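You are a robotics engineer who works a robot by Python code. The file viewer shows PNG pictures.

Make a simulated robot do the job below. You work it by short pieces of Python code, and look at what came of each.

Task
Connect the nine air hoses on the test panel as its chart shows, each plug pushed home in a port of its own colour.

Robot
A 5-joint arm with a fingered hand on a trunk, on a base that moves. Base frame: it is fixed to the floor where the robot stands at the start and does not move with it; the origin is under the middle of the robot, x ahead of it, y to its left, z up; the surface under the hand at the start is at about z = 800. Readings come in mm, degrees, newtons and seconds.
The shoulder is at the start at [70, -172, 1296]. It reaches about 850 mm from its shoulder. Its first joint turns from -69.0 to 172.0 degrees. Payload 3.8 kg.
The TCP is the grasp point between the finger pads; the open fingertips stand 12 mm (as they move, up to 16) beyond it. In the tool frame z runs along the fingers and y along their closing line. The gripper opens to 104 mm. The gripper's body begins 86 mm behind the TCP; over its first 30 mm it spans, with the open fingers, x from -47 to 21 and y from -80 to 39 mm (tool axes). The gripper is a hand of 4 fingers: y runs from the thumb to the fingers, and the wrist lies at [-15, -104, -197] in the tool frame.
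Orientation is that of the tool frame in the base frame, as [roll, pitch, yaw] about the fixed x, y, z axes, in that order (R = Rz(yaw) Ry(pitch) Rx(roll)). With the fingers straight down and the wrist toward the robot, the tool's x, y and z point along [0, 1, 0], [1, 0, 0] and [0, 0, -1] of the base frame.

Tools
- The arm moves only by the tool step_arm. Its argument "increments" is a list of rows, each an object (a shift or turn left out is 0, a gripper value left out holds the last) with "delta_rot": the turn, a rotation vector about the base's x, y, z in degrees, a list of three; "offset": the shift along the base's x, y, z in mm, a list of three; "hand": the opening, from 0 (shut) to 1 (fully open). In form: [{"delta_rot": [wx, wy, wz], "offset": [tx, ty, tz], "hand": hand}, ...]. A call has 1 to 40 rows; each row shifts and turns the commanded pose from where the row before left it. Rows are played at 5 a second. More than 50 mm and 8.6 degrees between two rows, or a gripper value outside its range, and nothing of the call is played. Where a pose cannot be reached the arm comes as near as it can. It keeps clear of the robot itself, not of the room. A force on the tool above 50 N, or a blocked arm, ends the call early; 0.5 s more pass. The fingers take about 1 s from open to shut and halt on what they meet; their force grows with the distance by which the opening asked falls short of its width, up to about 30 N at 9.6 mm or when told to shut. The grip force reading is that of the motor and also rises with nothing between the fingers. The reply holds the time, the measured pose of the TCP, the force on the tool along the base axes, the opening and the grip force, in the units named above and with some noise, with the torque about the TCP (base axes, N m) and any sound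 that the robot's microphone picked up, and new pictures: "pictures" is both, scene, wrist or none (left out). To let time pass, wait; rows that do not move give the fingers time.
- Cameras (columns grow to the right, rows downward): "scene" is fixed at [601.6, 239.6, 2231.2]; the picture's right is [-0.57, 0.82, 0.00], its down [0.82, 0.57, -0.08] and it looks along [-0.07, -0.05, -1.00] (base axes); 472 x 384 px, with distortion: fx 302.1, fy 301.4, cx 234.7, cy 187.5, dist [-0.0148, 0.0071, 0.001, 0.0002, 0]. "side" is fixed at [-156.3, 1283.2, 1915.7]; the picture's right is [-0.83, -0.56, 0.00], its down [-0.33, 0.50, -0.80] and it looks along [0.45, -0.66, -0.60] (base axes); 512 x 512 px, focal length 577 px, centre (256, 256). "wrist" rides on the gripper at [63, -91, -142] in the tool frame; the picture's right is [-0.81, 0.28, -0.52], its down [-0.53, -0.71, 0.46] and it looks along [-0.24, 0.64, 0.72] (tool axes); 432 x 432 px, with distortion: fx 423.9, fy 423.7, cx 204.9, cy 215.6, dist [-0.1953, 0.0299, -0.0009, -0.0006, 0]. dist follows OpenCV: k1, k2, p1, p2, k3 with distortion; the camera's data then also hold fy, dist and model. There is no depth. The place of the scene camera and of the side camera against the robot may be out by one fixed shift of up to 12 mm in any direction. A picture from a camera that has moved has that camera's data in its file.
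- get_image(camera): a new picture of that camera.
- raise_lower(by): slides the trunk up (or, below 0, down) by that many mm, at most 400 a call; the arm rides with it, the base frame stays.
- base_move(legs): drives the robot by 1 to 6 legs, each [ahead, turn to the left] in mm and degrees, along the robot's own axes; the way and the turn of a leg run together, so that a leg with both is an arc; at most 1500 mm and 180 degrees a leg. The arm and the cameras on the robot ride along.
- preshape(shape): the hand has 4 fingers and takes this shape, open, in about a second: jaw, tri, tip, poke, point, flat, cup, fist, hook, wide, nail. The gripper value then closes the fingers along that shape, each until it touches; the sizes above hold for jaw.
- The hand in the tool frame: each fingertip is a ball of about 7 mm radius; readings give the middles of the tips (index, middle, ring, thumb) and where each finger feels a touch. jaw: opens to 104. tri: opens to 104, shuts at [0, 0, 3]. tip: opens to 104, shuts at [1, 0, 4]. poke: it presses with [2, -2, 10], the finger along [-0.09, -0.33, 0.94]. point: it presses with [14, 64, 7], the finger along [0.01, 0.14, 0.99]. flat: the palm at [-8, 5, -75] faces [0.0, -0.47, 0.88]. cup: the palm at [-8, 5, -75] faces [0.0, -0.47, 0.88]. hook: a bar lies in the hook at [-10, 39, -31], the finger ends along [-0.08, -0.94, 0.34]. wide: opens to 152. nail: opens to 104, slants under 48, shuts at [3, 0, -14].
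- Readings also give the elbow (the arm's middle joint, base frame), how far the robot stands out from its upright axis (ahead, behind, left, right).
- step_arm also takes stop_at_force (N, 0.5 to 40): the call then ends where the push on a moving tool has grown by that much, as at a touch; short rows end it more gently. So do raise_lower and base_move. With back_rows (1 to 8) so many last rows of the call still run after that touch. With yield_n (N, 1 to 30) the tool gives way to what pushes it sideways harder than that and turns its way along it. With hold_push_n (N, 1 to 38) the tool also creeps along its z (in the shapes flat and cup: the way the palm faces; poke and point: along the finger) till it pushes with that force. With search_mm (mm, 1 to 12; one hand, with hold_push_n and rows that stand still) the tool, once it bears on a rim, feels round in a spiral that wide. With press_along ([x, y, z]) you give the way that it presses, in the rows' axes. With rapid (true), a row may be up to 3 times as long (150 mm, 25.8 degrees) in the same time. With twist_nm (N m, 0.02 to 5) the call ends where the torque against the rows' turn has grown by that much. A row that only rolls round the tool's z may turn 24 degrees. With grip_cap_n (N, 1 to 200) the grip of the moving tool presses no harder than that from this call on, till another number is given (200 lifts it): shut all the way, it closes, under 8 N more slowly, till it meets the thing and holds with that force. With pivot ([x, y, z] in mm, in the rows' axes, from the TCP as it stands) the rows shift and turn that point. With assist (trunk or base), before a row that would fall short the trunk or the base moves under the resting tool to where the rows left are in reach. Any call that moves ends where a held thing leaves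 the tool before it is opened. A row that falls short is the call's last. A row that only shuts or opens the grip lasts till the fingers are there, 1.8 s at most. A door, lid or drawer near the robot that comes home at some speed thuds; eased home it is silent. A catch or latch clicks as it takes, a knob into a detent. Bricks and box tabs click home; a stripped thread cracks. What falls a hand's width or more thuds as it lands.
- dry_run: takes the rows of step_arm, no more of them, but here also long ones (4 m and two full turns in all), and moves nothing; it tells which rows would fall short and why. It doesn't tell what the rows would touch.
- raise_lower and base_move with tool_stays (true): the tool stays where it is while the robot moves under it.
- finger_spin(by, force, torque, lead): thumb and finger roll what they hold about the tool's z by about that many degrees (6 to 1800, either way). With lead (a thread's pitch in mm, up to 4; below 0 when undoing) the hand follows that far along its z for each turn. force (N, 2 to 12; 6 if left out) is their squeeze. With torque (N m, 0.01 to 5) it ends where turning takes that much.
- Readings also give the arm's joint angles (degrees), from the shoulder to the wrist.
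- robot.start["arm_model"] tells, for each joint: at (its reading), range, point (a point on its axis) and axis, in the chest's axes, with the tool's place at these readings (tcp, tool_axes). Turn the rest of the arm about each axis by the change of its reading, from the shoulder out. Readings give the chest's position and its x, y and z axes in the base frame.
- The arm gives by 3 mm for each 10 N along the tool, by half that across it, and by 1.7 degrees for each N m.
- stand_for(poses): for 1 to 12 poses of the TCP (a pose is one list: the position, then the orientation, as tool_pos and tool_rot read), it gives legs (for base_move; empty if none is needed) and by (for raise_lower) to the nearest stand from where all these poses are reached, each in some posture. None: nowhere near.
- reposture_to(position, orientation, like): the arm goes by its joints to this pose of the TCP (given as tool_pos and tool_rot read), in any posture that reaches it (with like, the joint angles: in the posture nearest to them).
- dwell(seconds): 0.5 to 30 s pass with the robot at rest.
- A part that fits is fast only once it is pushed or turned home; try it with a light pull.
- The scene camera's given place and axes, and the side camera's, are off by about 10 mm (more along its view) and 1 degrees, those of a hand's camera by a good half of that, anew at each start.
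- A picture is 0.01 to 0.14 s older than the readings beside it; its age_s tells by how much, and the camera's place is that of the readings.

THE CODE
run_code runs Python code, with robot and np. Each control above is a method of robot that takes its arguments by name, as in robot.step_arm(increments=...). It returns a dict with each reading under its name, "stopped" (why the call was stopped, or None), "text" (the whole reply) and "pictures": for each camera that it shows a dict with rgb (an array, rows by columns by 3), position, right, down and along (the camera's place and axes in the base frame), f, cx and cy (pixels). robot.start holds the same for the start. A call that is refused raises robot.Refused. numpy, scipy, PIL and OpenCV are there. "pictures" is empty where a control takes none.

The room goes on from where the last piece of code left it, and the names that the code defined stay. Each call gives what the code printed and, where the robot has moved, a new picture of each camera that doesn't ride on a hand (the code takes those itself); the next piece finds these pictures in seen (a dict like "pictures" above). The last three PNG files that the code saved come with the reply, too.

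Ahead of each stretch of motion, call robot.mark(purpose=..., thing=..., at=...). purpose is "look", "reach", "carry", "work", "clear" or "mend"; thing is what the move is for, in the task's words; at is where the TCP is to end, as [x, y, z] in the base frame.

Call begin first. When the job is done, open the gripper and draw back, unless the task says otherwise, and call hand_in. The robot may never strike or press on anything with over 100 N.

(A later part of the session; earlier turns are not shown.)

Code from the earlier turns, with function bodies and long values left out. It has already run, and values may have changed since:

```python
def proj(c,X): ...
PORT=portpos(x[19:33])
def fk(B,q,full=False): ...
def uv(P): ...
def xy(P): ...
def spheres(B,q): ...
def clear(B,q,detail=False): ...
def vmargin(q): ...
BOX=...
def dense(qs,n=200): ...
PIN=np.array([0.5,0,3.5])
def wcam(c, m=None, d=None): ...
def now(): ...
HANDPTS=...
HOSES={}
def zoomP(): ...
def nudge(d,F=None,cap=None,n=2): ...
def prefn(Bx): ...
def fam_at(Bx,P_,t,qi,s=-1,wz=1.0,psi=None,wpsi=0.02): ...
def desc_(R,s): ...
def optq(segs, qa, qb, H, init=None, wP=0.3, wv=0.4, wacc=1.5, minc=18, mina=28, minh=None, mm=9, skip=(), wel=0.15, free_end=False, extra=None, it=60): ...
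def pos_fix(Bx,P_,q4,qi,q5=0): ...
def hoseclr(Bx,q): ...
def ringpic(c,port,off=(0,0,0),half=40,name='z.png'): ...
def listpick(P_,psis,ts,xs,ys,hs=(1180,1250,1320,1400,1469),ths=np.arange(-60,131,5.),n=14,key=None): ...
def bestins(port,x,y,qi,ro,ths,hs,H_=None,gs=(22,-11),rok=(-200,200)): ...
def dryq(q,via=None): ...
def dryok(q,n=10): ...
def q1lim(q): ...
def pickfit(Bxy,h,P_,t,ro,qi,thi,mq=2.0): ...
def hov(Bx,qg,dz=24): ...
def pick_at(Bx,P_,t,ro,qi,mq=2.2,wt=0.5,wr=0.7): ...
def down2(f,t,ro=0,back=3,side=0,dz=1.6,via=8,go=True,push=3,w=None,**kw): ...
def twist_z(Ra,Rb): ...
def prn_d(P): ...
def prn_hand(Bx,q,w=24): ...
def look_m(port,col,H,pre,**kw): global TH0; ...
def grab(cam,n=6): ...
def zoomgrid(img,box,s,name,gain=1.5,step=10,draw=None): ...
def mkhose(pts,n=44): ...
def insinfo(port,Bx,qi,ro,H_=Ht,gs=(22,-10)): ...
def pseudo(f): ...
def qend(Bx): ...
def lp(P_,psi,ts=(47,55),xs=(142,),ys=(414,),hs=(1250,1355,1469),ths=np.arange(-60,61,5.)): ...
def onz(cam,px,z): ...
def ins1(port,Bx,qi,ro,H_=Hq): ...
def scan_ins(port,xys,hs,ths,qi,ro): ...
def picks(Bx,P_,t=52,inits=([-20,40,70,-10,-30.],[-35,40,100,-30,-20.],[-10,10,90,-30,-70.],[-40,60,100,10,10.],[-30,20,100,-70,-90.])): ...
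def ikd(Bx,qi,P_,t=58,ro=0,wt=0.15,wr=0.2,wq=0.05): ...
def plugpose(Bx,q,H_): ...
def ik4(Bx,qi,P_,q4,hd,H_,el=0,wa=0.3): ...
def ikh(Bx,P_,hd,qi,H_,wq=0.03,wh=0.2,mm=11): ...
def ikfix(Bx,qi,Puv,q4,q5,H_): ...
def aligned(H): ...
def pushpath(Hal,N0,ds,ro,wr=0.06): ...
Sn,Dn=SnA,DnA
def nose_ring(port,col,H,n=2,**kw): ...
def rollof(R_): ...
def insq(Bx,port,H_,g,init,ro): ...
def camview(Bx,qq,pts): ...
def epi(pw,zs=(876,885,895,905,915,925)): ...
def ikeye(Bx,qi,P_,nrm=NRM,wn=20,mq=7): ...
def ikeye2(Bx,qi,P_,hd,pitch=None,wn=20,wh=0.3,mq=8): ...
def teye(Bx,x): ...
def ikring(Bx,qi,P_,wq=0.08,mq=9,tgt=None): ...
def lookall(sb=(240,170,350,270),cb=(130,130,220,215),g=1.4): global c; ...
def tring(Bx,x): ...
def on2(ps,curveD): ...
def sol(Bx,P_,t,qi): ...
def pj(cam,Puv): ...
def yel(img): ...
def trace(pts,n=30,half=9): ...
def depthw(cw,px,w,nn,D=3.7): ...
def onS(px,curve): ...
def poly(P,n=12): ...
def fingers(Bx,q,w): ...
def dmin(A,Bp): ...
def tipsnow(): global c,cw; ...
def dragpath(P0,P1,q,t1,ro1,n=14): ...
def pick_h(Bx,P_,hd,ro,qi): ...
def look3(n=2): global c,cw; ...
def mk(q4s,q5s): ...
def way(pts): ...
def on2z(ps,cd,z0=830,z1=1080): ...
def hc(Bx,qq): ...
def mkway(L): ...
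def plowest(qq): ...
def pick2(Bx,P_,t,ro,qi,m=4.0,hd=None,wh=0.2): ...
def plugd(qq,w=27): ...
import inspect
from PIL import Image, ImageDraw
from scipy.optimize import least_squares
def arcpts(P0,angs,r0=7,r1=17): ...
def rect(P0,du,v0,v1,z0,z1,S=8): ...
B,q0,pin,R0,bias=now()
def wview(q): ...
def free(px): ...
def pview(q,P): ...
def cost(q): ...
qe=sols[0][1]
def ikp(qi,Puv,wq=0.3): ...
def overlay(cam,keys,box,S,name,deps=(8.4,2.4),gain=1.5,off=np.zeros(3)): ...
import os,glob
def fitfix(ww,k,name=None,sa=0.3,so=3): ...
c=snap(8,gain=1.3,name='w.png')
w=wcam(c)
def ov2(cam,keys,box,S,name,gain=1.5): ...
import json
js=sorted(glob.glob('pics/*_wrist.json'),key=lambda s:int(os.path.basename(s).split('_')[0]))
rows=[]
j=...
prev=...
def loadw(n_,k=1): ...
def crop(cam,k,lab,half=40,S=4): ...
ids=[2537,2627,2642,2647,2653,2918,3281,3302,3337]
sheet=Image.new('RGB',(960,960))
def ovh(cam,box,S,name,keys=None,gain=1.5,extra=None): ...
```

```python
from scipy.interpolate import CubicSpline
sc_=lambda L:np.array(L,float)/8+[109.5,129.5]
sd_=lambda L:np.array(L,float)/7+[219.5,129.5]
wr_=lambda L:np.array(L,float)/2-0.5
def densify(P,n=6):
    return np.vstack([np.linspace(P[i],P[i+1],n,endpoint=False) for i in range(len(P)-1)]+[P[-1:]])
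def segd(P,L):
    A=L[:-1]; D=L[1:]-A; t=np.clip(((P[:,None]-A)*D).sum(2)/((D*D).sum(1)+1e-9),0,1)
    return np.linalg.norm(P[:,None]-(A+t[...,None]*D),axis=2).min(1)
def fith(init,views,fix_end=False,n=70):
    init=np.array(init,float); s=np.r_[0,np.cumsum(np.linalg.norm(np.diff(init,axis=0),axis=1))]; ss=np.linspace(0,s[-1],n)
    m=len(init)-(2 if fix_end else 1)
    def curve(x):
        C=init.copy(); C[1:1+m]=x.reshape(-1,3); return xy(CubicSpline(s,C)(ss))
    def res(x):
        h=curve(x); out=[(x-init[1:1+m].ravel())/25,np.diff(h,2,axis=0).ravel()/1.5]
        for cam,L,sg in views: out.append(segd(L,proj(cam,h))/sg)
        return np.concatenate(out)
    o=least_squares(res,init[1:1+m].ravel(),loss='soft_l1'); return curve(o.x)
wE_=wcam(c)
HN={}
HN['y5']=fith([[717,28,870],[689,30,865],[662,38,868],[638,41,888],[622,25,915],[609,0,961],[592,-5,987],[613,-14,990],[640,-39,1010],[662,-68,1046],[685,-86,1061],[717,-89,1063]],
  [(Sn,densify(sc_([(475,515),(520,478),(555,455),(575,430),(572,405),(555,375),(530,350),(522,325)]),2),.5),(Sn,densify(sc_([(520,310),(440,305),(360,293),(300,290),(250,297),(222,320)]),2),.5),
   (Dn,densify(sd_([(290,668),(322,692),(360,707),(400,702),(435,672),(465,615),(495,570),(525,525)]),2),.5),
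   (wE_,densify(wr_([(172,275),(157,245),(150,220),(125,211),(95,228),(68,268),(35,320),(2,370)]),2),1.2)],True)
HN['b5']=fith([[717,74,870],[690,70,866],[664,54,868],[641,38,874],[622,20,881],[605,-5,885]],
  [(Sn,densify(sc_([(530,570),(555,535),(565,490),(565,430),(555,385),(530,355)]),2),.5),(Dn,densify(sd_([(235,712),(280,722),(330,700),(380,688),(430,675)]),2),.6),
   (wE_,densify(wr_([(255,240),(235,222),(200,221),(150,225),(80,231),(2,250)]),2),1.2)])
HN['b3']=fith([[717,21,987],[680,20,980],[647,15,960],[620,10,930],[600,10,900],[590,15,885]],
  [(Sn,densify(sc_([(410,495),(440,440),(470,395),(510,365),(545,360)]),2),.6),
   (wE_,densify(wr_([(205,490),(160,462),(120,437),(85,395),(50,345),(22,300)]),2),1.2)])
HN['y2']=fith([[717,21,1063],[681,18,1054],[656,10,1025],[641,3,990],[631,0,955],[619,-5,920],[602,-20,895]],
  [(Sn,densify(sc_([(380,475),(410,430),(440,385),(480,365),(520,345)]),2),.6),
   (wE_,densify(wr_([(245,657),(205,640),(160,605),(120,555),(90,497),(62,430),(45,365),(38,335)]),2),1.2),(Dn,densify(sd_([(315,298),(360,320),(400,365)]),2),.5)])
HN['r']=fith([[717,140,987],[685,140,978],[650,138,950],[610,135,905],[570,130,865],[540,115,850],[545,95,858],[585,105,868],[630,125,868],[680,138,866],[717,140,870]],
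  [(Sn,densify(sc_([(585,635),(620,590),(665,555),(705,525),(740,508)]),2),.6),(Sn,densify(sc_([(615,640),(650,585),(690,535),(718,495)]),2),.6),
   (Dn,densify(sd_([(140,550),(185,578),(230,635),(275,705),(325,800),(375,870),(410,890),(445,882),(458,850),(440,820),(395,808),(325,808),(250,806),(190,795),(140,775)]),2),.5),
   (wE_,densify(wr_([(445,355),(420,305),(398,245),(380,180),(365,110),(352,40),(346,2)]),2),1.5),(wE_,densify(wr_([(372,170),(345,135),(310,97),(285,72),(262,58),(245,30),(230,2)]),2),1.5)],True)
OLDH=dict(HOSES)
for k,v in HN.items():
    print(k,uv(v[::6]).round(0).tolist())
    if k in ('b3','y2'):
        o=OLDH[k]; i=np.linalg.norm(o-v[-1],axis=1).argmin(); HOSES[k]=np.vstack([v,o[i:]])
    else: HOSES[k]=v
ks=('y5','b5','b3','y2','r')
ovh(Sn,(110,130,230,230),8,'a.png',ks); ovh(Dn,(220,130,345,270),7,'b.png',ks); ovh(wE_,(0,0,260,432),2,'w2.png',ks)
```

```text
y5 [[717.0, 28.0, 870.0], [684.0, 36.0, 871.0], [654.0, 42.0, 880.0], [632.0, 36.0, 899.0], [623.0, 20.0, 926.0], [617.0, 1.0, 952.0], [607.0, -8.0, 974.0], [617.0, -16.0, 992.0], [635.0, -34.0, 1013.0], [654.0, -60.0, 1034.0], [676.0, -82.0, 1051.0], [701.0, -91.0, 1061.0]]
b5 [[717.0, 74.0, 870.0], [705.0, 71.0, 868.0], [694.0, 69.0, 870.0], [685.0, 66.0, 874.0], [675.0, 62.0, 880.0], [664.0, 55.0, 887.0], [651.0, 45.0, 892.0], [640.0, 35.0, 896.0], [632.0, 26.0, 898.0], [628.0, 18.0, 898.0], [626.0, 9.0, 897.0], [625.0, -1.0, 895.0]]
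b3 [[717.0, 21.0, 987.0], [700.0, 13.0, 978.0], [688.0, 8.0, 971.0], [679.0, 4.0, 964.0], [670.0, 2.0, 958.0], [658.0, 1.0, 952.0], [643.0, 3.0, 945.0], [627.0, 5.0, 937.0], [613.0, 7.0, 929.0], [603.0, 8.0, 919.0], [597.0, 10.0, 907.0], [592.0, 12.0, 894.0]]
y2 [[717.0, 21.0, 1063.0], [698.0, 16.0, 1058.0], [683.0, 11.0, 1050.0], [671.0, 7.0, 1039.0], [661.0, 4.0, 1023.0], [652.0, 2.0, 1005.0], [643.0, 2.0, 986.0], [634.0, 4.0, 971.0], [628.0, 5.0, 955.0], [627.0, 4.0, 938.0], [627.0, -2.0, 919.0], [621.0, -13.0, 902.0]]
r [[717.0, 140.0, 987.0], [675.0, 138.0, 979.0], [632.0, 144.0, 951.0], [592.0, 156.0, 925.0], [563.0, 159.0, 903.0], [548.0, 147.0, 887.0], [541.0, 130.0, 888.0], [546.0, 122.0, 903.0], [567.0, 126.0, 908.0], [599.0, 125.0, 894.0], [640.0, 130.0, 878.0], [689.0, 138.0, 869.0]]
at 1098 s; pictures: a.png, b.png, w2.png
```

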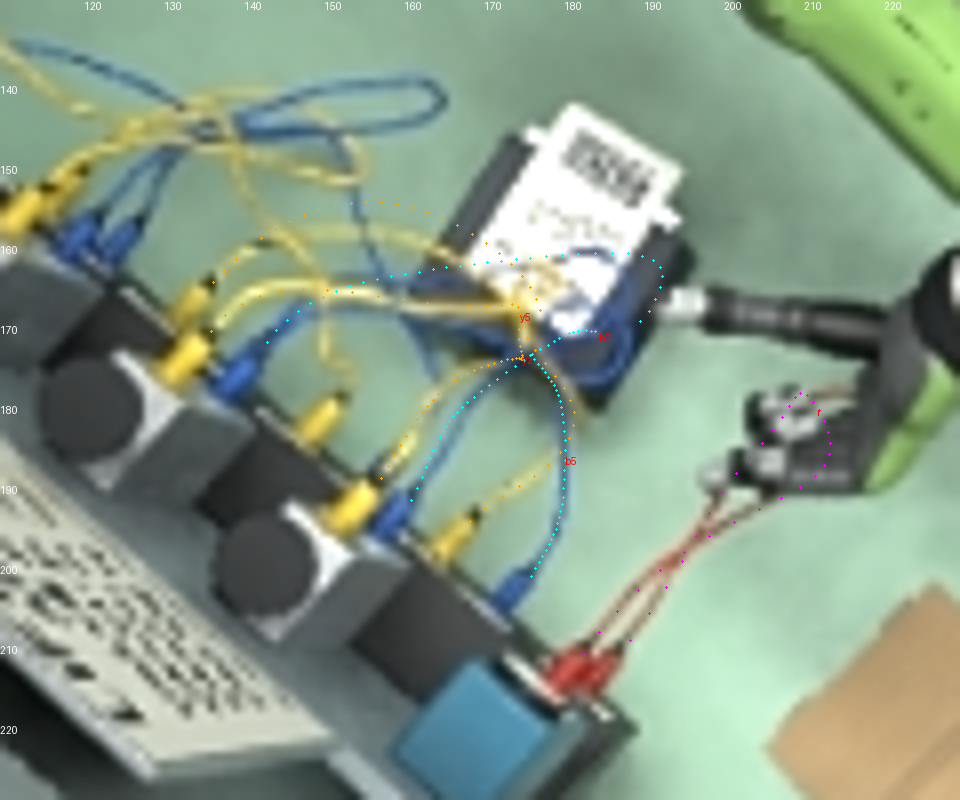

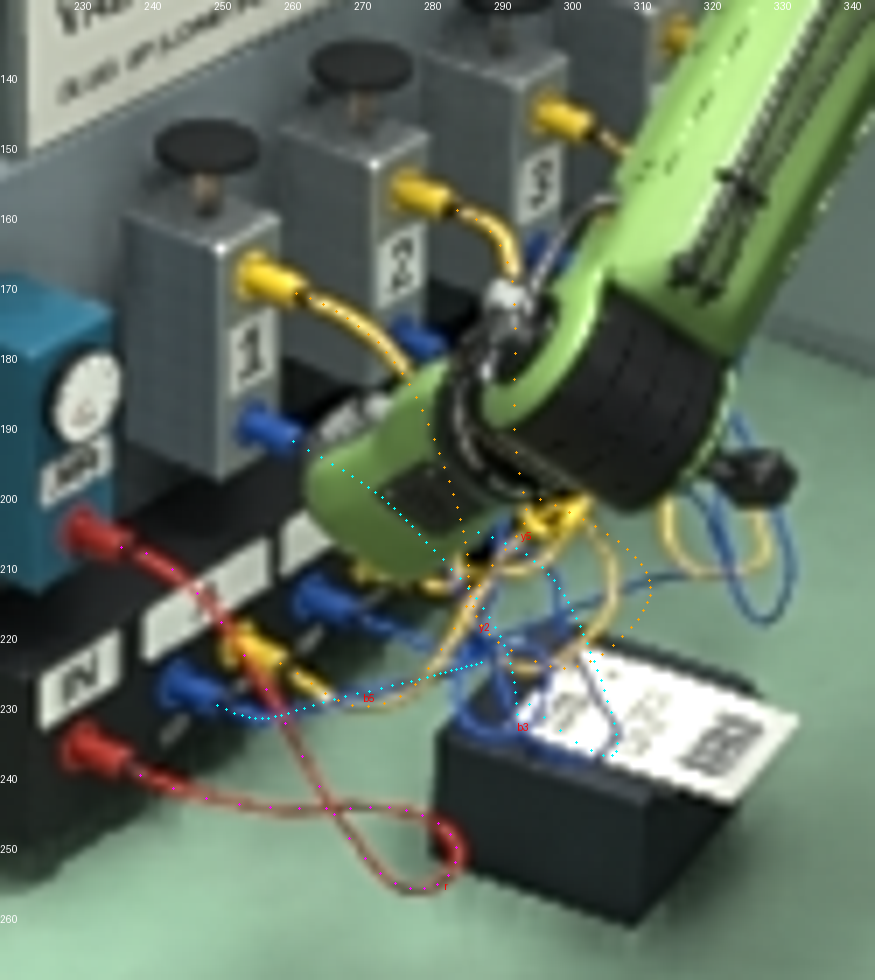

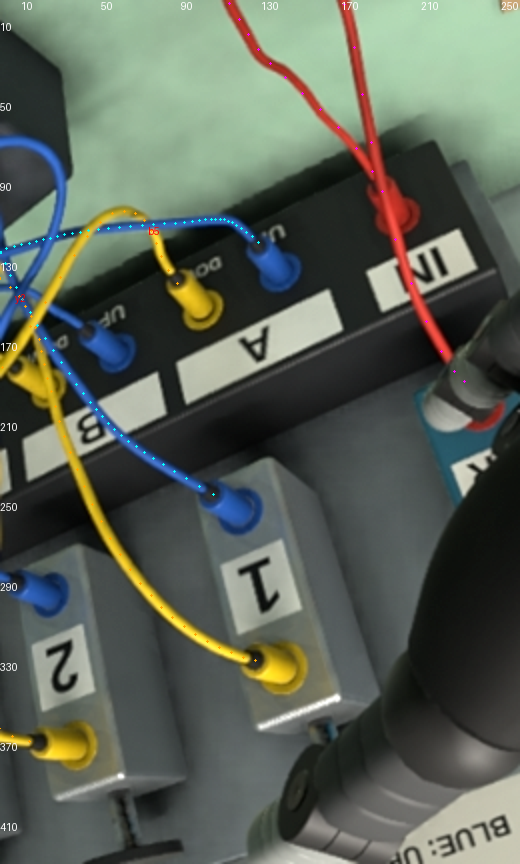

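```python
from scipy.spatial import cKDTree
from scipy.spatial.transform import Rotation as Rot
print(PIN, {k:(np.round(v[0]).tolist(),np.round(v[1]).tolist()) for k,v in BOX.items()})
def obst(skip='Ay'):
    P=[];r_=[];nm=[]
    for k,h in HOSES.items():
        h=densify(h,2)
        if k=='y5' and skip=='Ay': h=h[np.linalg.norm(h-PORT['Ay'],axis=1)>42]
        P.append(h); r_+= [2.5]*len(h); nm+=[k]*len(h)
    for k in PORT:
        if k==skip: continue
        for u_ in np.arange(-32,1,4.): P.append((PORT[k]+xy([u_,0,0]))[None]); r_.append(7); nm.append(k)
    return np.vstack(P),np.array(r_),nm
OP,OR_,ON=obst(); 
def handS(wd=24):
    return np.vstack([HANDPTS,[[0,wd/2+7,3.5,7.5],[0,-wd/2-7,3,8],[-1,-wd/2-12,-16,9],[2,wd/2+12,-12,8.5],[-15,-104,-197,48],[-15,-82,-168,40]]])
def sclear(S,rad,detail=False,nobox=()):
    d=np.linalg.norm(S[:,None]-OP[None],axis=2)-rad[:,None]-OR_[None]; i,j=np.unravel_index(d.argmin(),d.shape)
    Su=uv(S); best=(1e9,None,None)
    for k,b in BOX.items():
        q_=np.maximum(b[0]-Su,Su-b[1]); db=np.linalg.norm(np.maximum(q_,0),axis=1)+np.minimum(q_.max(1),0)-rad
        db[list(nobox)]=99
        if db.min()<best[0]: best=(db.min(),k,int(db.argmin()))
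    return (d[i,j],ON[j],int(i)),best
def Rof(t,e,phi):
    a=np.array([-np.cos(np.radians(t))*np.cos(np.radians(e)),np.sin(np.radians(e)),np.sin(np.radians(t))*np.cos(np.radians(e))])
    y=np.array([0,1.,0])-a[1]*a; y/=np.linalg.norm(y); T=np.c_[a,y,np.cross(a,y)]
    U=xy([1,0,0]); Y=xy([0,np.cos(np.radians(phi)),np.sin(np.radians(phi))]); W=np.c_[U,Y,np.cross(U,Y)]
    return W@T.T,a
HS=handS(); res=[]
for t in range(20,165,10):
    line=''
    for phi in range(-180,180,15):
        R,a=Rof(t,3,phi); pin_=np.array([0,0,3.5]); p=PORT['Ay']+xy([-16,0,0])-R@pin_
        h_,b_=sclear(p+HS[:,:3]@R.T,HS[:,3],nobox=(18,19)); res.append((min(h_[0],b_[0]),t,phi,h_,b_)); line+='%4d'%min(h_[0],b_[0])
    print(t,line)
print('   ',''.join('%4d'%p for p in range(-180,180,15)))
for r_ in sorted(res,key=lambda r:-r[0])[:12]: print(r_)
```

```text
[0.5 0.  3.5] {'table': ([235, -485, 760], [900.0, 1300.0, 800.0]), 'back': ([835, -600, 0], [1200, 1500, 3000]), 'wall': ([-2000, -900, 0], [2000, -495, 3000]), 'shelf': ([690, 800, 700], [900, 1400, 1400]), 'manifold': ([743.0, -298.0, 830.0], [897.0, 173.0, 926.0]), 'plate': ([819.0, -359.0, 708.0], [897.0, 201.0, 1138.0]), 'printer': ([515.0, -87.0, 708.0], [641.0, 31.0, 876.0]), 'label': ([488.0, -89.0, 866.0], [517.0, -9.0, 877.0]), 'air': ([743.0, 113.0, 964.0], [827.0, 167.0, 1086.0]), 'gauge': ([730.0, 116.0, 1028.0], [747.0, 164.0, 1076.0]), 'cyl1': ([743.0, -2.0, 964.0], [827.0, 44.0, 1086.0]), 'cap1': ([752.0, -6.0, 1086.0], [812.0, 48.0, 1128.0]), 'cyl2': ([743.0, -112.0, 964.0], [827.0, -66.0, 1086.0]), 'cap2': ([752.0, -116.0, 1086.0], [812.0, -62.0, 1128.0]), 'cyl3': ([743.0, -222.0, 964.0], [827.0, -176.0, 1086.0]), 'cap3': ([752.0, -226.0, 1086.0], [812.0, -172.0, 1128.0]), 'cyl4': ([743.0, -332.0, 964.0], [827.0, -286.0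, 1086.0]), 'cap4': ([752.0, -336.0, 1086.0], [812.0, -282.0, 1128.0])}
20  -31 -39 -53 -43 -11  -8 -18 -14 -19  -8 -12 -26 -34 -12 -19 -30 -25 -25 -57 -53 -46 -40 -33 -35
30  -35 -36 -53 -35 -11  -9 -12 -25 -12  -8  -5 -28 -39 -10 -25 -33 -37 -26 -58 -64 -61 -30 -35 -29
40  -37 -44 -65 -25 -16 -11 -19 -25  -9  -9  -2 -32 -25 -15 -10 -32 -39 -44 -63 -70 -55 -48 -41 -39
50  -42 -52 -51 -20 -15 -23 -30 -10  -8  -9  -4 -23 -15 -13 -28 -43 -53 -69 -68 -62 -75 -62 -44 -32
60  -51 -62 -28 -14 -34 -28  -7  -7 -10  -6 -10 -34 -14 -29 -51 -62 -70 -62 -65 -78 -88 -62 -45 -50
70  -60 -33 -13 -37 -32 -25  -2  -9  -6  -4 -16 -15 -35 -56 -67 -70 -66 -75 -81 -92 -72 -48 -50 -59
80  -27 -22 -32 -35 -20 -16 -12  -8 -11 -15 -16 -40 -51 -63 -74 -66 -79 -82 -82 -67 -55 -56 -67 -49
90  -25 -28 -28 -20 -22 -25 -27 -26 -23 -21 -30 -37 -51 -70 -69 -77 -78 -77 -64 -63 -66 -54 -37 -32
100  -32 -23 -20 -20 -20 -24 -27 -29 -29 -29 -30 -49 -61 -77 -77 -77 -67 -62 -64 -62 -48 -29 -30 -28
110  -23 -21 -21 -22 -24 -26 -25 -23 -24 -31 -53 -70 -81 -82 -82 -63 -55 -53 -64 -54 -31 -14 -30 -35
120  -10 -12 -20 -20 -20 -21 -27 -33 -37 -46 -66 -83 -83 -92 -74 -56 -49 -59 -63 -46 -15 -26 -37 -26
130  -12  -8  -9 -24 -24 -16 -27 -28 -35 -55 -63 -71 -79 -87 -60 -51 -52 -52 -62 -39 -13 -35 -30 -14
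140   -3 -12 -10 -25 -14 -11 -19 -27 -36 -40 -54 -55 -78 -64 -48 -36 -48 -45 -61 -33 -20 -18 -36  -8
150    0 -11 -20 -21 -18  -9 -10 -35 -40 -28 -63 -47 -55 -45 -39 -35 -39 -49 -60 -29 -17 -10 -24  -9
160  -20 -16 -27 -18 -24 -15 -33 -32 -25 -37 -53 -37 -32 -29 -31 -27 -35 -54 -58 -26 -10 -13 -23 -14
    -180-165-150-135-120-105 -90 -75 -60 -45 -30 -15   0  15  30  45  60  75  90 105 120 135 150 165
(np.float64(0.3028198280076353), 150, -180, (np.float64(0.3028198280076353), 'b3', 4), (np.float64(4.932922812389847), 'gauge', 6))
(np.float64(-2.1406163746214943), 40, -30, (np.float64(-2.1406163746214943), 'Ab', 12), (np.float64(8.093454453689333), 'manifold', 15))
(np.float64(-2.7338141499642017), 70, -90, (np.float64(-2.7338141499642017), 'b5', 14), (np.float64(3.1821265276284727), 'printer', 4))
(np.float64(-3.8690898128852425), 140, -180, (np.float64(-3.8690898128852425), 'y5', 1), (np.float64(14.16350155841576), 'manifold', 21))
(np.float64(-4.239163145897432), 70, -45, (np.float64(-4.239163145897432), 'b5', 16), (np.float64(6.099093068784342), 'printer', 0))
(np.float64(-4.697085433608244), 50, -30, (np.float64(-4.697085433608244), 'y2', 8), (np.float64(16.463432621054494), 'manifold', 15))
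(np.float64(-5.051085633583305), 30, -30, (np.float64(-5.051085633583305), 'y2', 23), (np.float64(-0.3631048580564311), 'manifold', 15))
(np.float64(-6.490769459886957), 60, -45, (np.float64(-6.490769459886957), 'b5', 16), (np.float64(20.147564048960817), 'manifold', 21))
(np.float64(-6.708518870730425), 70, -60, (np.float64(-6.708518870730425), 'b5', 15), (np.float64(7.297370409270439), 'printer', 0))
(np.float64(-7.554597580763243), 60, -90, (np.float64(-7.554597580763243), 'r', 23), (np.float64(18.458473197127866), 'printer', 4))
(np.float64(-7.80708663184943), 60, -75, (np.float64(-7.80708663184943), 'Ab', 14), (np.float64(20.147564048960817), 'manifold', 21))
(np.float64(-8.125357046794182), 50, -60, (np.float64(-8.125357046794182), 'Ab', 15), (np.float64(16.463432621054608), 'manifold', 15))
at 1098 s; pictures: none, as the robot has not moved
```

```python
ONa=np.array(ON); isplug=np.array([n in PORT for n in ON])
HS=handS(21)
def armS(Bx,q):
    o=spheres(Bx,q); return o
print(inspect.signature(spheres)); o=spheres(B,qe); print(type(o),[np.shape(x) for x in o] if isinstance(o,tuple) else o.shape)
def perob(Bx,q,HS=HS):
    p,R=fk(Bx,q)[:2]; S=p+HS[:,:3]@R.T
    d=np.linalg.norm(S[:,None]-OP[None],axis=2)-HS[:,3:4]-OR_[None]; out={}
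    for k in set(ON):
        dd=d[:,ONa==k]; m=dd.min()
        if m<12: out[k]=(round(float(m)),int(dd.min(1).argmin()))
    return out
def geo(Bx,q):
    p,R=fk(Bx,q)[:2]; a=R.T@xy([1,0,0])
    return uv(p+R@PIN-PORT['Ay']),np.degrees(np.arctan2(a[2],-a[0])),np.degrees(np.arcsin(a[1])),np.degrees(np.arctan2(uv(R[:,1])[2],uv(R[:,1])[1]))
B=now()[0]; found=[]
for h in (1200,1250,1300,1340,1380,1420,1460):
  Bx=B.copy(); Bx[3]=h
  for t in (38,45,52,60):
    for init in ([-40,66,78,-13,-4],[-10,50,20,65,5],[-20,55,80,-50,-20],[-55,85,80,-40,20]):
        def rs(q):
            P,tt,e,ph=geo(Bx,q); return np.r_[P-[-17,0,0],(tt-t)/2,(e-3)/2,max(0,5-vmargin(q[None])[0])*2]
        o=least_squares(rs,np.array(init,float))
        if o.cost<2:
            P,tt,e,ph=geo(Bx,o.x); key=(h,t,round(ph/4))
            if key in [f_[0] for f_ in found]: continue
            found.append((key,o.x)); print(h,'t %.0f e %.0f roll %.0f'%(tt,e,ph),o.x.round(0),perob(Bx,o.x),{k:v for k,v in clear(Bx,o.x,True).items() if v<15})
```

```text
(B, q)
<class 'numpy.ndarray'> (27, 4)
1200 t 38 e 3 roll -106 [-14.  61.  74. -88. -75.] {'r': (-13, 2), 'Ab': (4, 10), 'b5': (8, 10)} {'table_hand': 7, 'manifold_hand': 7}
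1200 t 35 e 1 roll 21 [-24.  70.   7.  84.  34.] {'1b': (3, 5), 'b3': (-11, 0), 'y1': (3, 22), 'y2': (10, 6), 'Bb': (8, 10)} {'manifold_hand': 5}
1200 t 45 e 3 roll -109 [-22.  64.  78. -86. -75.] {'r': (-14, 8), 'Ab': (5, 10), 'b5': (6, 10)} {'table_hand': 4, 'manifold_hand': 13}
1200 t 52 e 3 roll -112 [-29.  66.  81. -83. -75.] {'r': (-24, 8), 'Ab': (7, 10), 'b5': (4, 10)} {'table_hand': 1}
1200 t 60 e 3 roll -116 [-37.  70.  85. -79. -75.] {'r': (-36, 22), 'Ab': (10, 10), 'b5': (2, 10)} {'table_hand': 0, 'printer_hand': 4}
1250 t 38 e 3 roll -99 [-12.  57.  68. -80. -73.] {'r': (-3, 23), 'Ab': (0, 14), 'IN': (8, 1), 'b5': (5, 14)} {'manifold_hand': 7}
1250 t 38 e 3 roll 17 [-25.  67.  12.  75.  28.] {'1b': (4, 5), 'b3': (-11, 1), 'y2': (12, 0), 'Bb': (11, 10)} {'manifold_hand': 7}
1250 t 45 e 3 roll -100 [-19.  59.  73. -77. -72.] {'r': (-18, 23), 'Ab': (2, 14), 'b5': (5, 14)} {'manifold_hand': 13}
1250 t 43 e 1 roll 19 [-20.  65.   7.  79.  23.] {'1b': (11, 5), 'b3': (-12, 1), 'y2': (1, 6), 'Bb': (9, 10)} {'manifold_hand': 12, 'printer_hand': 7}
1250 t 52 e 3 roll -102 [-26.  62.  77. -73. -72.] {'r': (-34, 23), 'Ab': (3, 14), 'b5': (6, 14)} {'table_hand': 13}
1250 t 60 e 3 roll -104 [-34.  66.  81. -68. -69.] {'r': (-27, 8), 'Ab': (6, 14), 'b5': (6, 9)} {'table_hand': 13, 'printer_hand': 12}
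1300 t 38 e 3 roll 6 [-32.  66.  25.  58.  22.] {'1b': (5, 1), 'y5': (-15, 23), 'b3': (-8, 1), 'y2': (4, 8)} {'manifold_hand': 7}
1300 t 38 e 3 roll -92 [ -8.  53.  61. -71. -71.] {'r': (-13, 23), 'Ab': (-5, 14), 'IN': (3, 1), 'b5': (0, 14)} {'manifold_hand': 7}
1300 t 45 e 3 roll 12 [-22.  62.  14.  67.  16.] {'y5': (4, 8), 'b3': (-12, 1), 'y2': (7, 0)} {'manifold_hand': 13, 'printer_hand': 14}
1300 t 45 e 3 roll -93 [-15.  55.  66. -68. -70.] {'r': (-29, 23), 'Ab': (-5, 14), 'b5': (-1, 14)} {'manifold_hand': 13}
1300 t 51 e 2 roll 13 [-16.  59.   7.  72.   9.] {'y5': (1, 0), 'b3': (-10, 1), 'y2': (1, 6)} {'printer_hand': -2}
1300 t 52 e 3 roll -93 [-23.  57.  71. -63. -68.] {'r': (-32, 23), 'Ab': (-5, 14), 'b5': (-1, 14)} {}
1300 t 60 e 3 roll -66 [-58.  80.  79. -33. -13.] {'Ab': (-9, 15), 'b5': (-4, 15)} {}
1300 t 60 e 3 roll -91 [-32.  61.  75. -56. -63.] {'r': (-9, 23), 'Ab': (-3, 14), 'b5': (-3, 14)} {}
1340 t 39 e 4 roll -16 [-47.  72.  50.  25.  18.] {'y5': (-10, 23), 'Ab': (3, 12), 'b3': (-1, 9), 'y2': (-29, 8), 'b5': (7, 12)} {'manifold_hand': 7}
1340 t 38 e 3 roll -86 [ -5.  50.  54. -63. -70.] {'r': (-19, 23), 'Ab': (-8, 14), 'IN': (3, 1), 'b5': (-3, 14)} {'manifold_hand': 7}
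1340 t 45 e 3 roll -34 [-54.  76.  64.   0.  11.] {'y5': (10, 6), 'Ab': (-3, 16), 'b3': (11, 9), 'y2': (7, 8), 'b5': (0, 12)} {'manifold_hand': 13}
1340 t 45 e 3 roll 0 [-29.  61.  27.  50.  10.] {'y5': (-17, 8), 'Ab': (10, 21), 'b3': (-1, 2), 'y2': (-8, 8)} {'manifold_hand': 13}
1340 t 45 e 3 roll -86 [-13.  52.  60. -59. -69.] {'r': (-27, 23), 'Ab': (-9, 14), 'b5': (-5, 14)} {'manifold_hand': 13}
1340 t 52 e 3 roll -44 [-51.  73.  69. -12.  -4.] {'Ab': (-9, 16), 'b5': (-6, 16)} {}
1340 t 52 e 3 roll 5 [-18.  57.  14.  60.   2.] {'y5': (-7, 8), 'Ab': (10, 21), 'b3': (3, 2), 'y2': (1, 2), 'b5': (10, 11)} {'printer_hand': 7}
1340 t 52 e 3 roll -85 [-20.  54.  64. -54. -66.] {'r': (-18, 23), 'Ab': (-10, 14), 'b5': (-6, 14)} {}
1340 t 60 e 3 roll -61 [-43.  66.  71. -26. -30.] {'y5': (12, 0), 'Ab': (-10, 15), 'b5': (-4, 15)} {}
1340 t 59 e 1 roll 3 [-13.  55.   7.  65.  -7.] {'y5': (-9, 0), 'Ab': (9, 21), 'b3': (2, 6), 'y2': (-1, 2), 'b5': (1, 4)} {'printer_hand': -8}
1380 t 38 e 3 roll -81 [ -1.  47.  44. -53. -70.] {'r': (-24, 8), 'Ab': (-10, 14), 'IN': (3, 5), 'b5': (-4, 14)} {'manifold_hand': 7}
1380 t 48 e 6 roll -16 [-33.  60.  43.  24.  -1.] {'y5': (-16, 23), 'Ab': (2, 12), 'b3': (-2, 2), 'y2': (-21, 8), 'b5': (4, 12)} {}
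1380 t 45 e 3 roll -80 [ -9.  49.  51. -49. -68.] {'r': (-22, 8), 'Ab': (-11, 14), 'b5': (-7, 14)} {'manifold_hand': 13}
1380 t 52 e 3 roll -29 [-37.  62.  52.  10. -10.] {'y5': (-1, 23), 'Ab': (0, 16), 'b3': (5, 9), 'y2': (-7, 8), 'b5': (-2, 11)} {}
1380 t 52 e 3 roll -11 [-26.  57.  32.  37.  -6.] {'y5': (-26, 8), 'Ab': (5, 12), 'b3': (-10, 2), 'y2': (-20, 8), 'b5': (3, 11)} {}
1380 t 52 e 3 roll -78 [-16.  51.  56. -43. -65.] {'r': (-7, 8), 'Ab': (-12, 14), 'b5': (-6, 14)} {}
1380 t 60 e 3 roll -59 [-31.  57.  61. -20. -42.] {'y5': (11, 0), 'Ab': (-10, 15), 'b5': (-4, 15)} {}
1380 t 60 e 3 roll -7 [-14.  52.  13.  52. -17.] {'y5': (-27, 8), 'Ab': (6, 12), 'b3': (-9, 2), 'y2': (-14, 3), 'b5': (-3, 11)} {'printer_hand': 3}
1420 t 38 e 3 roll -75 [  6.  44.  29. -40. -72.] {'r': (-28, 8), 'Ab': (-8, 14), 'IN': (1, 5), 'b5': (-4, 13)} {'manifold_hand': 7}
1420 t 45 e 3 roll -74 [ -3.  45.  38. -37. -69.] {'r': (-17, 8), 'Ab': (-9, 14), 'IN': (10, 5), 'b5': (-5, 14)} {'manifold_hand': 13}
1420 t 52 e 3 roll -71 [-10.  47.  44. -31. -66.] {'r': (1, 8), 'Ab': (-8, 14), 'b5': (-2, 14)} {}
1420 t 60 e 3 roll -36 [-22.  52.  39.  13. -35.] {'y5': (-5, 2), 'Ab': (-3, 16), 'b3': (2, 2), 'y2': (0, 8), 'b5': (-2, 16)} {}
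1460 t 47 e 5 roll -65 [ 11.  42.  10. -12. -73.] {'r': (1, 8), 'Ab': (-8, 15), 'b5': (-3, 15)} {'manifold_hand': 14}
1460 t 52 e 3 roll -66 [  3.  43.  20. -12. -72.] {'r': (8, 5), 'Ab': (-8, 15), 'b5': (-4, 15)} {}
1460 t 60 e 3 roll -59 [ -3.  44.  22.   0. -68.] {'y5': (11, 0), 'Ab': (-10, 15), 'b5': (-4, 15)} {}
at 1098 s; pictures: none, as the robot has not moved
```

```python
others=[k for k in PORT if k!='Ay']; PU=np.array([uv(PORT[k]) for k in others])
HK=[k for k in HOSES]; HP_={k:densify(HOSES[k],2) for k in HK}
HP_['y5']=HP_['y5'][np.linalg.norm(HP_['y5']-PORT['Ay'],axis=1)>36]
TREES={k:cKDTree(v) for k,v in HP_.items()}
def plugd(Su,PU_=PU):
    D=Su[:,None]-PU_[None]; rr=np.hypot(D[...,1],D[...,2]); u_=D[...,0]
    def cyl(u0,u1,r): 
        a=np.maximum(u0-u_,u_-u1); b=rr-r; return np.hypot(np.maximum(a,0),np.maximum(b,0))+np.minimum(np.maximum(a,b),0)
    return np.minimum(cyl(-26.3,0,6.8),cyl(-34,-26,3.5))
def allclr(Bx,q,wd=21):
    HS=handS(wd); p,R=fk(Bx,q)[:2]; S=p+HS[:,:3]@R.T; Su=uv(S); out={}
    d=plugd(Su)-HS[:,3:4]; i,j=np.unravel_index(d.argmin(),d.shape); out['plug']=(d[i,j],others[j],int(i))
    for k in ('y5','b5','b3','y2','r'):
        d=TREES[k].query(S)[0]-HS[:,3]-2; out[k]=(d.min(),int(d.argmin()))
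    m=(99,None)
    for k,b in BOX.items():
        q_=np.maximum(b[0]-Su,Su-b[1]); db=np.linalg.norm(np.maximum(q_,0),axis=1)+np.minimum(q_.max(1),0)-HS[:,3]
        if db.min()<m[0]: m=(db.min(),k,int(db.argmin()))
    out['box']=m; return out
fmt=lambda o:{k:(round(float(v[0])),)+tuple(v[1:]) for k,v in o.items() if v[0]<15}
best=[]
for x0 in ([-54,76,64,0,11,1340],[-50,74,58,12,14,1345],[-45,68,56,8,0,1365],[-58,80,68,-5,15,1325],[-20,58,14,64,8,1320]):
    def rs(x):
        Bx=B.copy(); Bx[3]=x[5]; q=x[:5]; P,tt,e,ph=geo(Bx,q); o=allclr(Bx,q,14)
        return np.r_[(P-[-18.5,0,0])*3,(e-3)/1.5,max(0,8-vmargin(q[None])[0])*2,max(0,7-o['plug'][0]),max(0,10-o['box'][0]),[max(0,6-o[k][0])/2.5 for k in ('y5','b5','b3','y2','r')],(tt-47)/15]
    o=least_squares(rs,np.array(x0,float)); x=o.x; Bx=B.copy(); Bx[3]=x[5]
    print(round(o.cost,1),x.round(0),np.round(geo(Bx,x[:5])[1:],0),fmt(allclr(Bx,x[:5],14)),fmt(allclr(Bx,x[:5],24))); best.append((o.cost,x))
```

```text
12.2 [ -53.   76.   62.    5.   11. 1343.] [ 44.   1. -32.] {'plug': (3, 'Ab', 16), 'y5': (10, 7), 'b5': (1, 12), 'b3': (8, 9), 'y2': (1, 8), 'box': (10, 'manifold', 18)} {'plug': (3, 'Ab', 16), 'y5': (10, 7), 'b5': (1, 12), 'b3': (8, 9), 'y2': (1, 8), 'box': (10, 'manifold', 18)}
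14.3 [ -58.   79.   62.    7.   17. 1335.] [ 41.   1. -32.] {'plug': (3, 'Ab', 16), 'y5': (4, 6), 'b5': (1, 12), 'b3': (8, 9), 'y2': (1, 8), 'box': (10, 'manifold', 18)} {'plug': (3, 'Ab', 16), 'y5': (4, 6), 'b5': (1, 12), 'b3': (8, 9), 'y2': (1, 8), 'box': (10, 'manifold', 18)}
13.4 [ -44.   67.   58.    5.   -1. 1363.] [ 48.   4. -30.] {'plug': (4, 'Ab', 16), 'y5': (8, 23), 'b5': (0, 12), 'b3': (7, 9), 'y2': (-1, 8), 'box': (9, 'manifold', 18)} {'plug': (4, 'Ab', 16), 'y5': (8, 23), 'b5': (0, 12), 'b3': (7, 9), 'y2': (-1, 8), 'box': (9, 'manifold', 18)}
14.0 [ -42.   66.   57.    5.   -3. 1368.] [ 49.   4. -30.] {'plug': (4, 'Ab', 16), 'y5': (7, 23), 'b5': (0, 12), 'b3': (7, 9), 'y2': (-1, 8), 'box': (9, 'manifold', 18)} {'plug': (4, 'Ab', 16), 'y5': (7, 23), 'b5': (0, 12), 'b3': (7, 9), 'y2': (-1, 8), 'box': (9, 'manifold', 18)}
8.5 [ -20.   59.   15.   63.    6. 1325.] [50.  1.  7.] {'y5': (-1, 8), 'b5': (12, 11), 'b3': (-1, 1), 'y2': (6, 0), 'box': (10, 'printer', 6)} {'plug': (11, 'Ab', 21), 'y5': (-1, 8), 'b5': (12, 11), 'b3': (-1, 1), 'y2': (6, 0), 'box': (10, 'printer', 6)}
at 1098 s; pictures: none, as the robot has not moved
```

```python
hF=1352
Bf=B.copy(); Bf[3]=hF
def rsF(q,u_=-18.5):
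    P,tt,e,ph=geo(Bf,q); o=allclr(Bf,q,14)
    return np.r_[(P-[u_,0,0])*3,(e-3)/1.5,max(0,7-o['plug'][0]),max(0,10-o['box'][0]),[max(0,6-o[k][0])/2.5 for k in ('y5','b5','b3','y2','r')],(tt-47)/15]
qF=least_squares(rsF,np.array([-49,72,60,5,5.])).x; gF=geo(Bf,qF); print(qF.round(1),gF,fmt(allclr(Bf,qF,14)))
def ikg(Bx,qi,dP,t,e,wt_=1.,ph=None,wp=0.2):
    def rs(q):
        P,tt,ee,p_=geo(Bx,q); return np.r_[(P-dP)*3,(tt-t)*wt_*0.5,(ee-e)*wt_,(q-qi)*0.02,0 if ph is None else (p_-ph)*wp]
    return least_squares(rs,qi).x
qG=ikg(Bf,qF,np.array([-21.,0.5,-0.8]),gF[1],gF[2]); print('grasp',qG.round(1),geo(Bf,qG),fmt(allclr(Bf,qG,24)))
B,qn,_,_,bias=now()
tipS=lambda wd:np.array([[0,wd/2+7,3.5,7.5],[0,-wd/2-7,3,8]])
def ownd(Bx,q,wd=24):
    p,R=fk(Bx,q)[:2]; HS=handS(wd); return (plugd(uv(p+HS[:,:3]@R.T),uv(PORT['Ay'])[None]+[[-2.5,0.5,-1]])[:,0]-HS[:,3]).min()
def pathset(x):
    qp,qm1,qm2=x[:5],x[5:10],x[10:15]; L=[]
    for i,f_ in enumerate(np.linspace(0.15,1,7)): L.append((B,qn+(qp-qn)*f_,max(24,93-69*f_*1.5),14))
    for hh in np.linspace(B[3],hF,9)[1:]:
        Bx=B.copy(); Bx[3]=hh; L.append((Bx,qp,24,14))
    Qa=dense([qp,qm1,qm2,qG],16)
    for i,q in enumerate(Qa[1:-1]): L.append((Bf,q,24,max(5,12-i)))
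    return L
def rsP(x):
    out=[]
    for Bx,q,wd,m in pathset(x):
        o=allclr(Bx,q,wd); out+=[max(0,m-o['plug'][0]),max(0,m+3-o['box'][0]),max(0,5-ownd(Bx,q,wd))]+[max(0,m-o[k][0])/2 for k in ('y5','b5','b3','y2','r')]+[max(0,7-vmargin(q[None])[0])]
    qs=np.array([x[:5],x[5:10],x[10:15],qG]); return np.r_[out,np.diff(qs,axis=0).ravel()/10,np.diff(qs,2,axis=0).ravel()/4]
cands=[]
for dP in ([-75,45,45],[-60,40,70],[-95,35,70]):
    qp=ikg(Bf,qG,np.array(dP,float),47,3,0.3); x0=np.r_[qp,qp+(qG-qp)/3,qp+(qG-qp)*2/3]
    o=least_squares(rsP,x0,max_nfev=30,diff_step=1e-3); cands.append((o.cost,o.x)); print(round(o.cost,1),o.x.round(0),geo(Bf,o.x[:5]))
xb=min(cands,key=lambda c_:c_[0])[1]
for Bx,q,wd,m in pathset(xb): print(round(Bx[3]),q.round(0),geo(Bx,q)[0].round(0),fmt(allclr(Bx,q,wd)),round(ownd(Bx,q,wd)))
```

```text
[-48.5  71.4  60.3   5.1   5.2] (array([-18.65,  -0.22,   0.27]), np.float64(46.34730254438362), np.float64(2.471049369711734), np.float64(-30.858660109061407)) {'plug': (4, 'Ab', 12), 'y5': (9, 7), 'b5': (1, 12), 'b3': (7, 9), 'y2': (-1, 8), 'box': (10, 'manifold', 18)}
grasp [-49.   71.5  61.4   3.7   5.1] (array([-21. ,   0.5,  -0.8]), np.float64(46.339237229579055), np.float64(2.4693366734012696), np.float64(-31.630700887227977)) {'plug': (2, 'Ab', 16), 'y5': (12, 2), 'b5': (-1, 12), 'b3': (8, 9), 'y2': (2, 8), 'box': (12, 'manifold', 18)}
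347.8 [-40.  73.  27.  96.  45. -58.  71.  25.  53.  41. -61.  82.  58.  24.  28.] (array([-126.77,   71.2 ,  132.63]), np.float64(3.7651486640535263), np.float64(-9.074741260592772), np.float64(28.414035365289273))
740.7 [-32.  68.  21. 108.  22. -35.  61.  26.  64.  26. -58.  84.  49.  45.  22.] (array([-137.62,   78.13,  145.22]), np.float64(17.086281156676463), np.float64(-27.855995319174344), np.float64(37.338199434364924))
935.3 [-47.  72.  18.  86.  99. -33.  62.  18.  77.  79. -52.  75.  39.  55.  44.] (array([-135.15,  -21.69,  121.13]), np.float64(-24.787697893458695), np.float64(45.28643980734687), np.float64(5.095407640100112))
1482 [-51.  74. 103. -57.   8.] [-109.  100.  170.] {} 190
1482 [-49.  74.  90. -32.  14.] [-74. 113. 138.] {} 171
1482 [-47.  74.  78.  -6.  20.] [-52. 121. 127.] {} 153
1482 [-45.  74.  65.  19.  26.] [-47. 121. 135.] {'r': (14, 19)} 156
1482 [-44.  73.  53.  45.  33.] [-58. 114. 162.] {} 175
1482 [-42.  73.  40.  70.  39.] [-85.  97. 206.] {} 208
1482 [-40.  73.  27.  96.  45.] [-127.   71.  262.] {} 263
1465 [-40.  73.  27.  96.  45.] [-127.   71.  246.] {} 248
1449 [-40.  73.  27.  96.  45.] [-127.   71.  230.] {} 233
1433 [-40.  73.  27.  96.  45.] [-127.   71.  214.] {} 219
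1417 [-40.  73.  27.  96.  45.] [-127.   71.  197.] {} 205
1401 [-40.  73.  27.  96.  45.] [-127.   71.  181.] {} 191
1384 [-40.  73.  27.  96.  45.] [-127.   71.  165.] {} 177
1368 [-40.  73.  27.  96.  45.] [-127.   71.  149.] {} 163
1352 [-40.  73.  27.  96.  45.] [-127.   71.  133.] {} 151
1352 [-45.  72.  26.  87.  45.] [-117.   24.  100.] {'y5': (10, 9), 'y2': (10, 10)} 114
1352 [-49.  71.  26.  78.  45.] [-110.  -26.   77.] {'y5': (1, 9), 'b3': (9, 18), 'y2': (-6, 14)} 99
1352 [-53.  71.  25.  70.  44.] [-104.  -75.   64.] {'y5': (-3, 1), 'y2': (9, 11)} 97
1352 [-56.  71.  25.  62.  43.] [ -97. -118.   59.] {'y5': (-4, 5)} 118
1352 [-58.  71.  25.  55.  42.] [ -88. -152.   59.] {'y5': (11, 5)} 140
1352 [-59.  71.  26.  49.  41.] [ -77. -168.   60.] {'y5': (15, 1)} 147
1352 [-59.  73.  32.  43.  39.] [ -61. -144.   52.] {'plug': (13, '2b', 14), 'y5': (5, 1)} 118
1352 [-60.  76.  40.  38.  37.] [-49. -93.  40.] {'y5': (-12, 8), 'b3': (6, 11), 'y2': (5, 4)} 68
1352 [-60.  79.  48.  33.  34.] [-46. -36.  29.] {'plug': (13, '1b', 5), 'y5': (-1, 2), 'b3': (12, 9), 'y2': (-6, 3)} 20
1352 [-61.  82.  55.  29.  31.] [-47.   8.  20.] {'b5': (8, 21), 'b3': (1, 9), 'y2': (-11, 8)} 20
1352 [-61.  82.  58.  24.  28.] [-43.  20.  18.] {'plug': (6, 'Ab', 18), 'b5': (3, 18), 'b3': (11, 9), 'y2': (1, 8)} 15
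1352 [-60.  81.  59.  19.  24.] [-33.  16.  17.] {'plug': (5, 'Ab', 18), 'y5': (13, 6), 'b5': (6, 18), 'b3': (9, 9), 'y2': (2, 8)} 12
1352 [-57.  79.  60.  14.  18.] [-25.  12.  15.] {'plug': (4, 'Ab', 18), 'y5': (8, 6), 'b5': (6, 21), 'b3': (7, 9), 'y2': (3, 8)} 11
1352 [-53.  76.  61.   9.  12.] [-21.   7.   9.] {'plug': (1, 'Ab', 21), 'y5': (7, 6), 'b5': (3, 12), 'b3': (7, 9), 'y2': (3, 8), 'box': (12, 'manifold', 19)} 8
at 1098 s; pictures: none, as the robot has not moved
```

```python
def viol(Bx,q,m,wd=24):
    o=allclr(Bx,q,wd); return [max(0,m-o['plug'][0]),max(0,m+3-o['box'][0]),max(0,4-ownd(Bx,q,wd))]+[max(0,m-o[k][0])/2 for k in ('y5','b5','b3','y2','r')]+[max(0,6-vmargin(q[None])[0])]
def back(dirn,n=11,step=8):
    dirn=np.array(dirn,float); dirn/=np.linalg.norm(dirn); qs=[qG]; P0_=geo(Bf,qG)[0]
    for i in range(1,n+1):
        tgt=P0_+dirn*step*i; pred=qs[-1] if i==1 else 2*qs[-1]-qs[-2]
        def rs(q):
            d=geo(Bf,q)[0]-tgt; al=d@dirn; return np.r_[al,(d-al*dirn)/4,(q-qs[-1])/2.5,(q-pred)/2.5,np.array(viol(Bf,q,min(14,5+1.5*i)))*0.7]
        qs.append(least_squares(rs,qs[-1]+1e-3,x_scale=1.).x)
    return qs
PATHS={}
for dn in ((-0.7,0.36,0.6),(-0.5,0.35,0.8),(-0.75,0.5,0.45)):
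    qs=back(dn); PATHS[dn]=qs; print(dn)
    for q in qs:
        g=geo(Bf,q); 
        worst=min(min(v[0] for v in allclr(np.r_[B[:3],hh],q,24).values()) for hh in np.linspace(hF,B[3],14))
        print('  ',q.round(0),g[0].round(0),np.round(g[1:]),fmt(allclr(Bf,q,24)),round(ownd(Bf,q)),'descent',round(worst))
```

```text
(-0.7, 0.36, 0.6)
   [-49.  72.  61.   4.   5.] [-21.   0.  -1.] [ 46.   2. -32.] {'plug': (2, 'Ab', 16), 'y5': (12, 2), 'b5': (-1, 12), 'b3': (8, 9), 'y2': (2, 8), 'box': (12, 'manifold', 18)} 4 descent -9
   [-53.  74.  64.   4.   4.] [-31.   0.  -1.] [ 47.  -2. -35.] {'plug': (9, 'Ab', 16), 'y5': (10, 18), 'b5': (-1, 12), 'b3': (6, 9), 'y2': (5, 8)} 4 descent -6
   [-58.  77.  66.   5.   2.] [-38.   5.   2.] [ 49.  -8. -39.] {'y5': (9, 19), 'b5': (-3, 12), 'b3': (8, 9), 'y2': (12, 8)} 5 descent -9
   [-62.  80.  68.   5.  -0.] [-44.  13.   3.] [ 51. -14. -43.] {'y5': (6, 19), 'b5': (1, 12)} 6 descent -7
   [-64.  82.  69.   6.  -2.] [-49.  22.   3.] [ 53. -18. -46.] {'y5': (7, 19), 'b5': (3, 18)} 9 descent -4
   [-65.  83.  70.   7.  -3.] [-55.  35.   1.] [ 54. -21. -46.] {'y5': (12, 19), 'b5': (8, 18), 'r': (15, 17)} 19 descent 1
   [-66.  85.  69.  13.  -2.] [-59.  40.   2.] [ 53. -25. -44.] {'y5': (10, 6), 'b5': (6, 19), 'r': (12, 5)} 24 descent 4
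   [-66.  85.  62.  28.   1.] [-65.  40.  10.] [ 49. -30. -37.] {'y5': (9, 6), 'b5': (8, 19), 'r': (12, 5)} 28 descent 8
   [-65.  85.  56.  40.   3.] [-69.  39.  23.] [ 44. -33. -29.] {'y5': (12, 6), 'b5': (13, 18), 'y2': (8, 8)} 36 descent 8
   [-64.  84.  52.  49.   4.] [-73.  37.  35.] [ 40. -34. -23.] {'y2': (2, 8)} 44 descent 2
   [-62.  82.  49.  55.   5.] [-80.  32.  43.] [ 38. -35. -18.] {'y2': (3, 8)} 51 descent 2
   [-61.  82.  47.  59.   5.] [-83.  37.  49.] [ 36. -36. -15.] {'y2': (5, 8)} 58 descent 4
(-0.5, 0.35, 0.8)
   [-49.  72.  61.   4.   5.] [-21.   0.  -1.] [ 46.   2. -32.] {'plug': (2, 'Ab', 16), 'y5': (12, 2), 'b5': (-1, 12), 'b3': (8, 9), 'y2': (2, 8), 'box': (12, 'manifold', 18)} 4 descent -9
   [-53.  75.  63.   5.   5.] [-20.   2.   8.] [ 47.  -2. -35.] {'plug': (6, 'Ab', 21), 'y5': (10, 6), 'b5': (1, 12), 'b3': (7, 9), 'y2': (5, 8), 'box': (11, 'manifold', 19)} 3 descent -10
   [-58.  79.  64.   6.   5.] [-22.   5.  15.] [ 48.  -7. -38.] {'plug': (7, 'Ab', 21), 'y5': (7, 6), 'b5': (3, 12), 'b3': (8, 9), 'y2': (9, 8), 'box': (11, 'manifold', 19)} 6 descent -13
   [-63.  83.  64.  10.   7.] [-24.  11.  19.] [ 48. -12. -40.] {'plug': (8, 'Ab', 18), 'y5': (7, 6), 'b5': (4, 12), 'b3': (11, 9), 'y2': (12, 8), 'box': (12, 'manifold', 19)} 12 descent -9
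   [-66.  86.  61.  19.  10.] [-31.  16.  22.] [ 46. -18. -38.] {'plug': (8, 'Ab', 18), 'y5': (8, 6), 'b5': (6, 21), 'b3': (12, 9), 'y2': (9, 8)} 20 descent -5
   [-66.  87.  58.  28.  13.] [-36.  26.  28.] [ 42. -21. -33.] {'plug': (10, 'Ab', 18), 'y5': (11, 6), 'b5': (10, 18), 'b3': (15, 9), 'y2': (6, 8), 'r': (13, 5)} 26 descent 4
   [-65.  87.  56.  34.  15.] [-43.  31.  32.] [ 38. -22. -29.] {'y5': (14, 6), 'b5': (13, 18), 'y2': (4, 8), 'r': (11, 5)} 30 descent 4
   [-64.  87.  54.  39.  16.] [-48.  35.  37.] [ 36. -23. -25.] {'y2': (2, 8), 'r': (12, 5)} 36 descent 2
   [-64.  87.  52.  44.  18.] [-51.  38.  44.] [ 34. -25. -23.] {'y2': (2, 8), 'r': (12, 17)} 44 descent 2
   [-64.  87.  49.  49.  19.] [-54.  38.  53.] [ 31. -26. -20.] {'plug': (14, '1y', 8), 'y2': (1, 8), 'r': (13, 17)} 51 descent 1
   [-64.  87.  46.  55.  20.] [-58.  34.  62.] [ 29. -26. -17.] {'plug': (14, '1y', 8), 'y2': (2, 8)} 59 descent 2
   [-63.  86.  44.  59.  21.] [-62.  33.  70.] [ 27. -26. -14.] {'y2': (6, 8)} 67 descent 0
(-0.75, 0.5, 0.45)
   [-49.  72.  61.   4.   5.] [-21.   0.  -1.] [ 46.   2. -32.] {'plug': (2, 'Ab', 16), 'y5': (12, 2), 'b5': (-1, 12), 'b3': (8, 9), 'y2': (2, 8), 'box': (12, 'manifold', 18)} 4 descent -9
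   [-52.  73.  63.   4.   4.] [-31.   1.  -2.] [ 47.  -1. -34.] {'plug': (9, 'Ab', 16), 'y5': (11, 19), 'b5': (-1, 12), 'b3': (6, 9), 'y2': (5, 8)} 4 descent -6
   [-56.  76.  65.   5.   2.] [-37.   6.   0.] [ 48.  -7. -38.] {'y5': (6, 19), 'b5': (-3, 16), 'b3': (9, 9), 'y2': (12, 8)} 3 descent -9
   [-60.  79.  68.   5.  -0.] [-44.  13.   2.] [ 51. -13. -42.] {'y5': (5, 19), 'b5': (1, 12), 'b3': (15, 9)} 5 descent -6
   [-63.  81.  69.   5.  -3.] [-48.  22.   2.] [ 54. -17. -45.] {'plug': (15, 'Ab', 18), 'y5': (7, 19), 'b5': (3, 18)} 9 descent -4
   [-63.  82.  70.   6.  -4.] [-52.  32.   0.] [ 55. -19. -46.] {'y5': (10, 19), 'b5': (6, 18)} 15 descent -2
   [-64.  83.  71.   7.  -4.] [-54.  40.   1.] [ 55. -21. -46.] {'y5': (12, 6), 'b5': (8, 19), 'r': (13, 1)} 22 descent 1
   [-65.  85.  71.   8.  -4.] [-58.  48.   0.] [ 56. -24. -46.] {'plug': (13, 'Ab', 19), 'y5': (12, 6), 'b5': (2, 19), 'r': (8, 5)} 30 descent -3
   [-66.  85.  72.   9.  -6.] [-64.  60.  -1.] [ 58. -27. -47.] {'y5': (12, 6), 'b5': (3, 19), 'r': (1, 5)} 42 descent -9
   [-66.  85.  73.  11.  -9.] [-73.  64.  -5.] [ 60. -29. -48.] {'y5': (12, 6), 'b5': (6, 19), 'r': (-1, 16)} 49 descent -7
   [-66.  85.  73.  14. -11.] [-83.  70.  -9.] [ 61. -33. -48.] {'y5': (11, 6), 'b5': (15, 19), 'r': (-1, 15)} 59 descent -6
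   [-66.  84.  71.  20. -13.] [-93.  73. -10.] [ 61. -37. -46.] {'y5': (9, 6), 'r': (0, 16)} 66 descent -8
at 1098 s; pictures: none, as the robot has not moved
```

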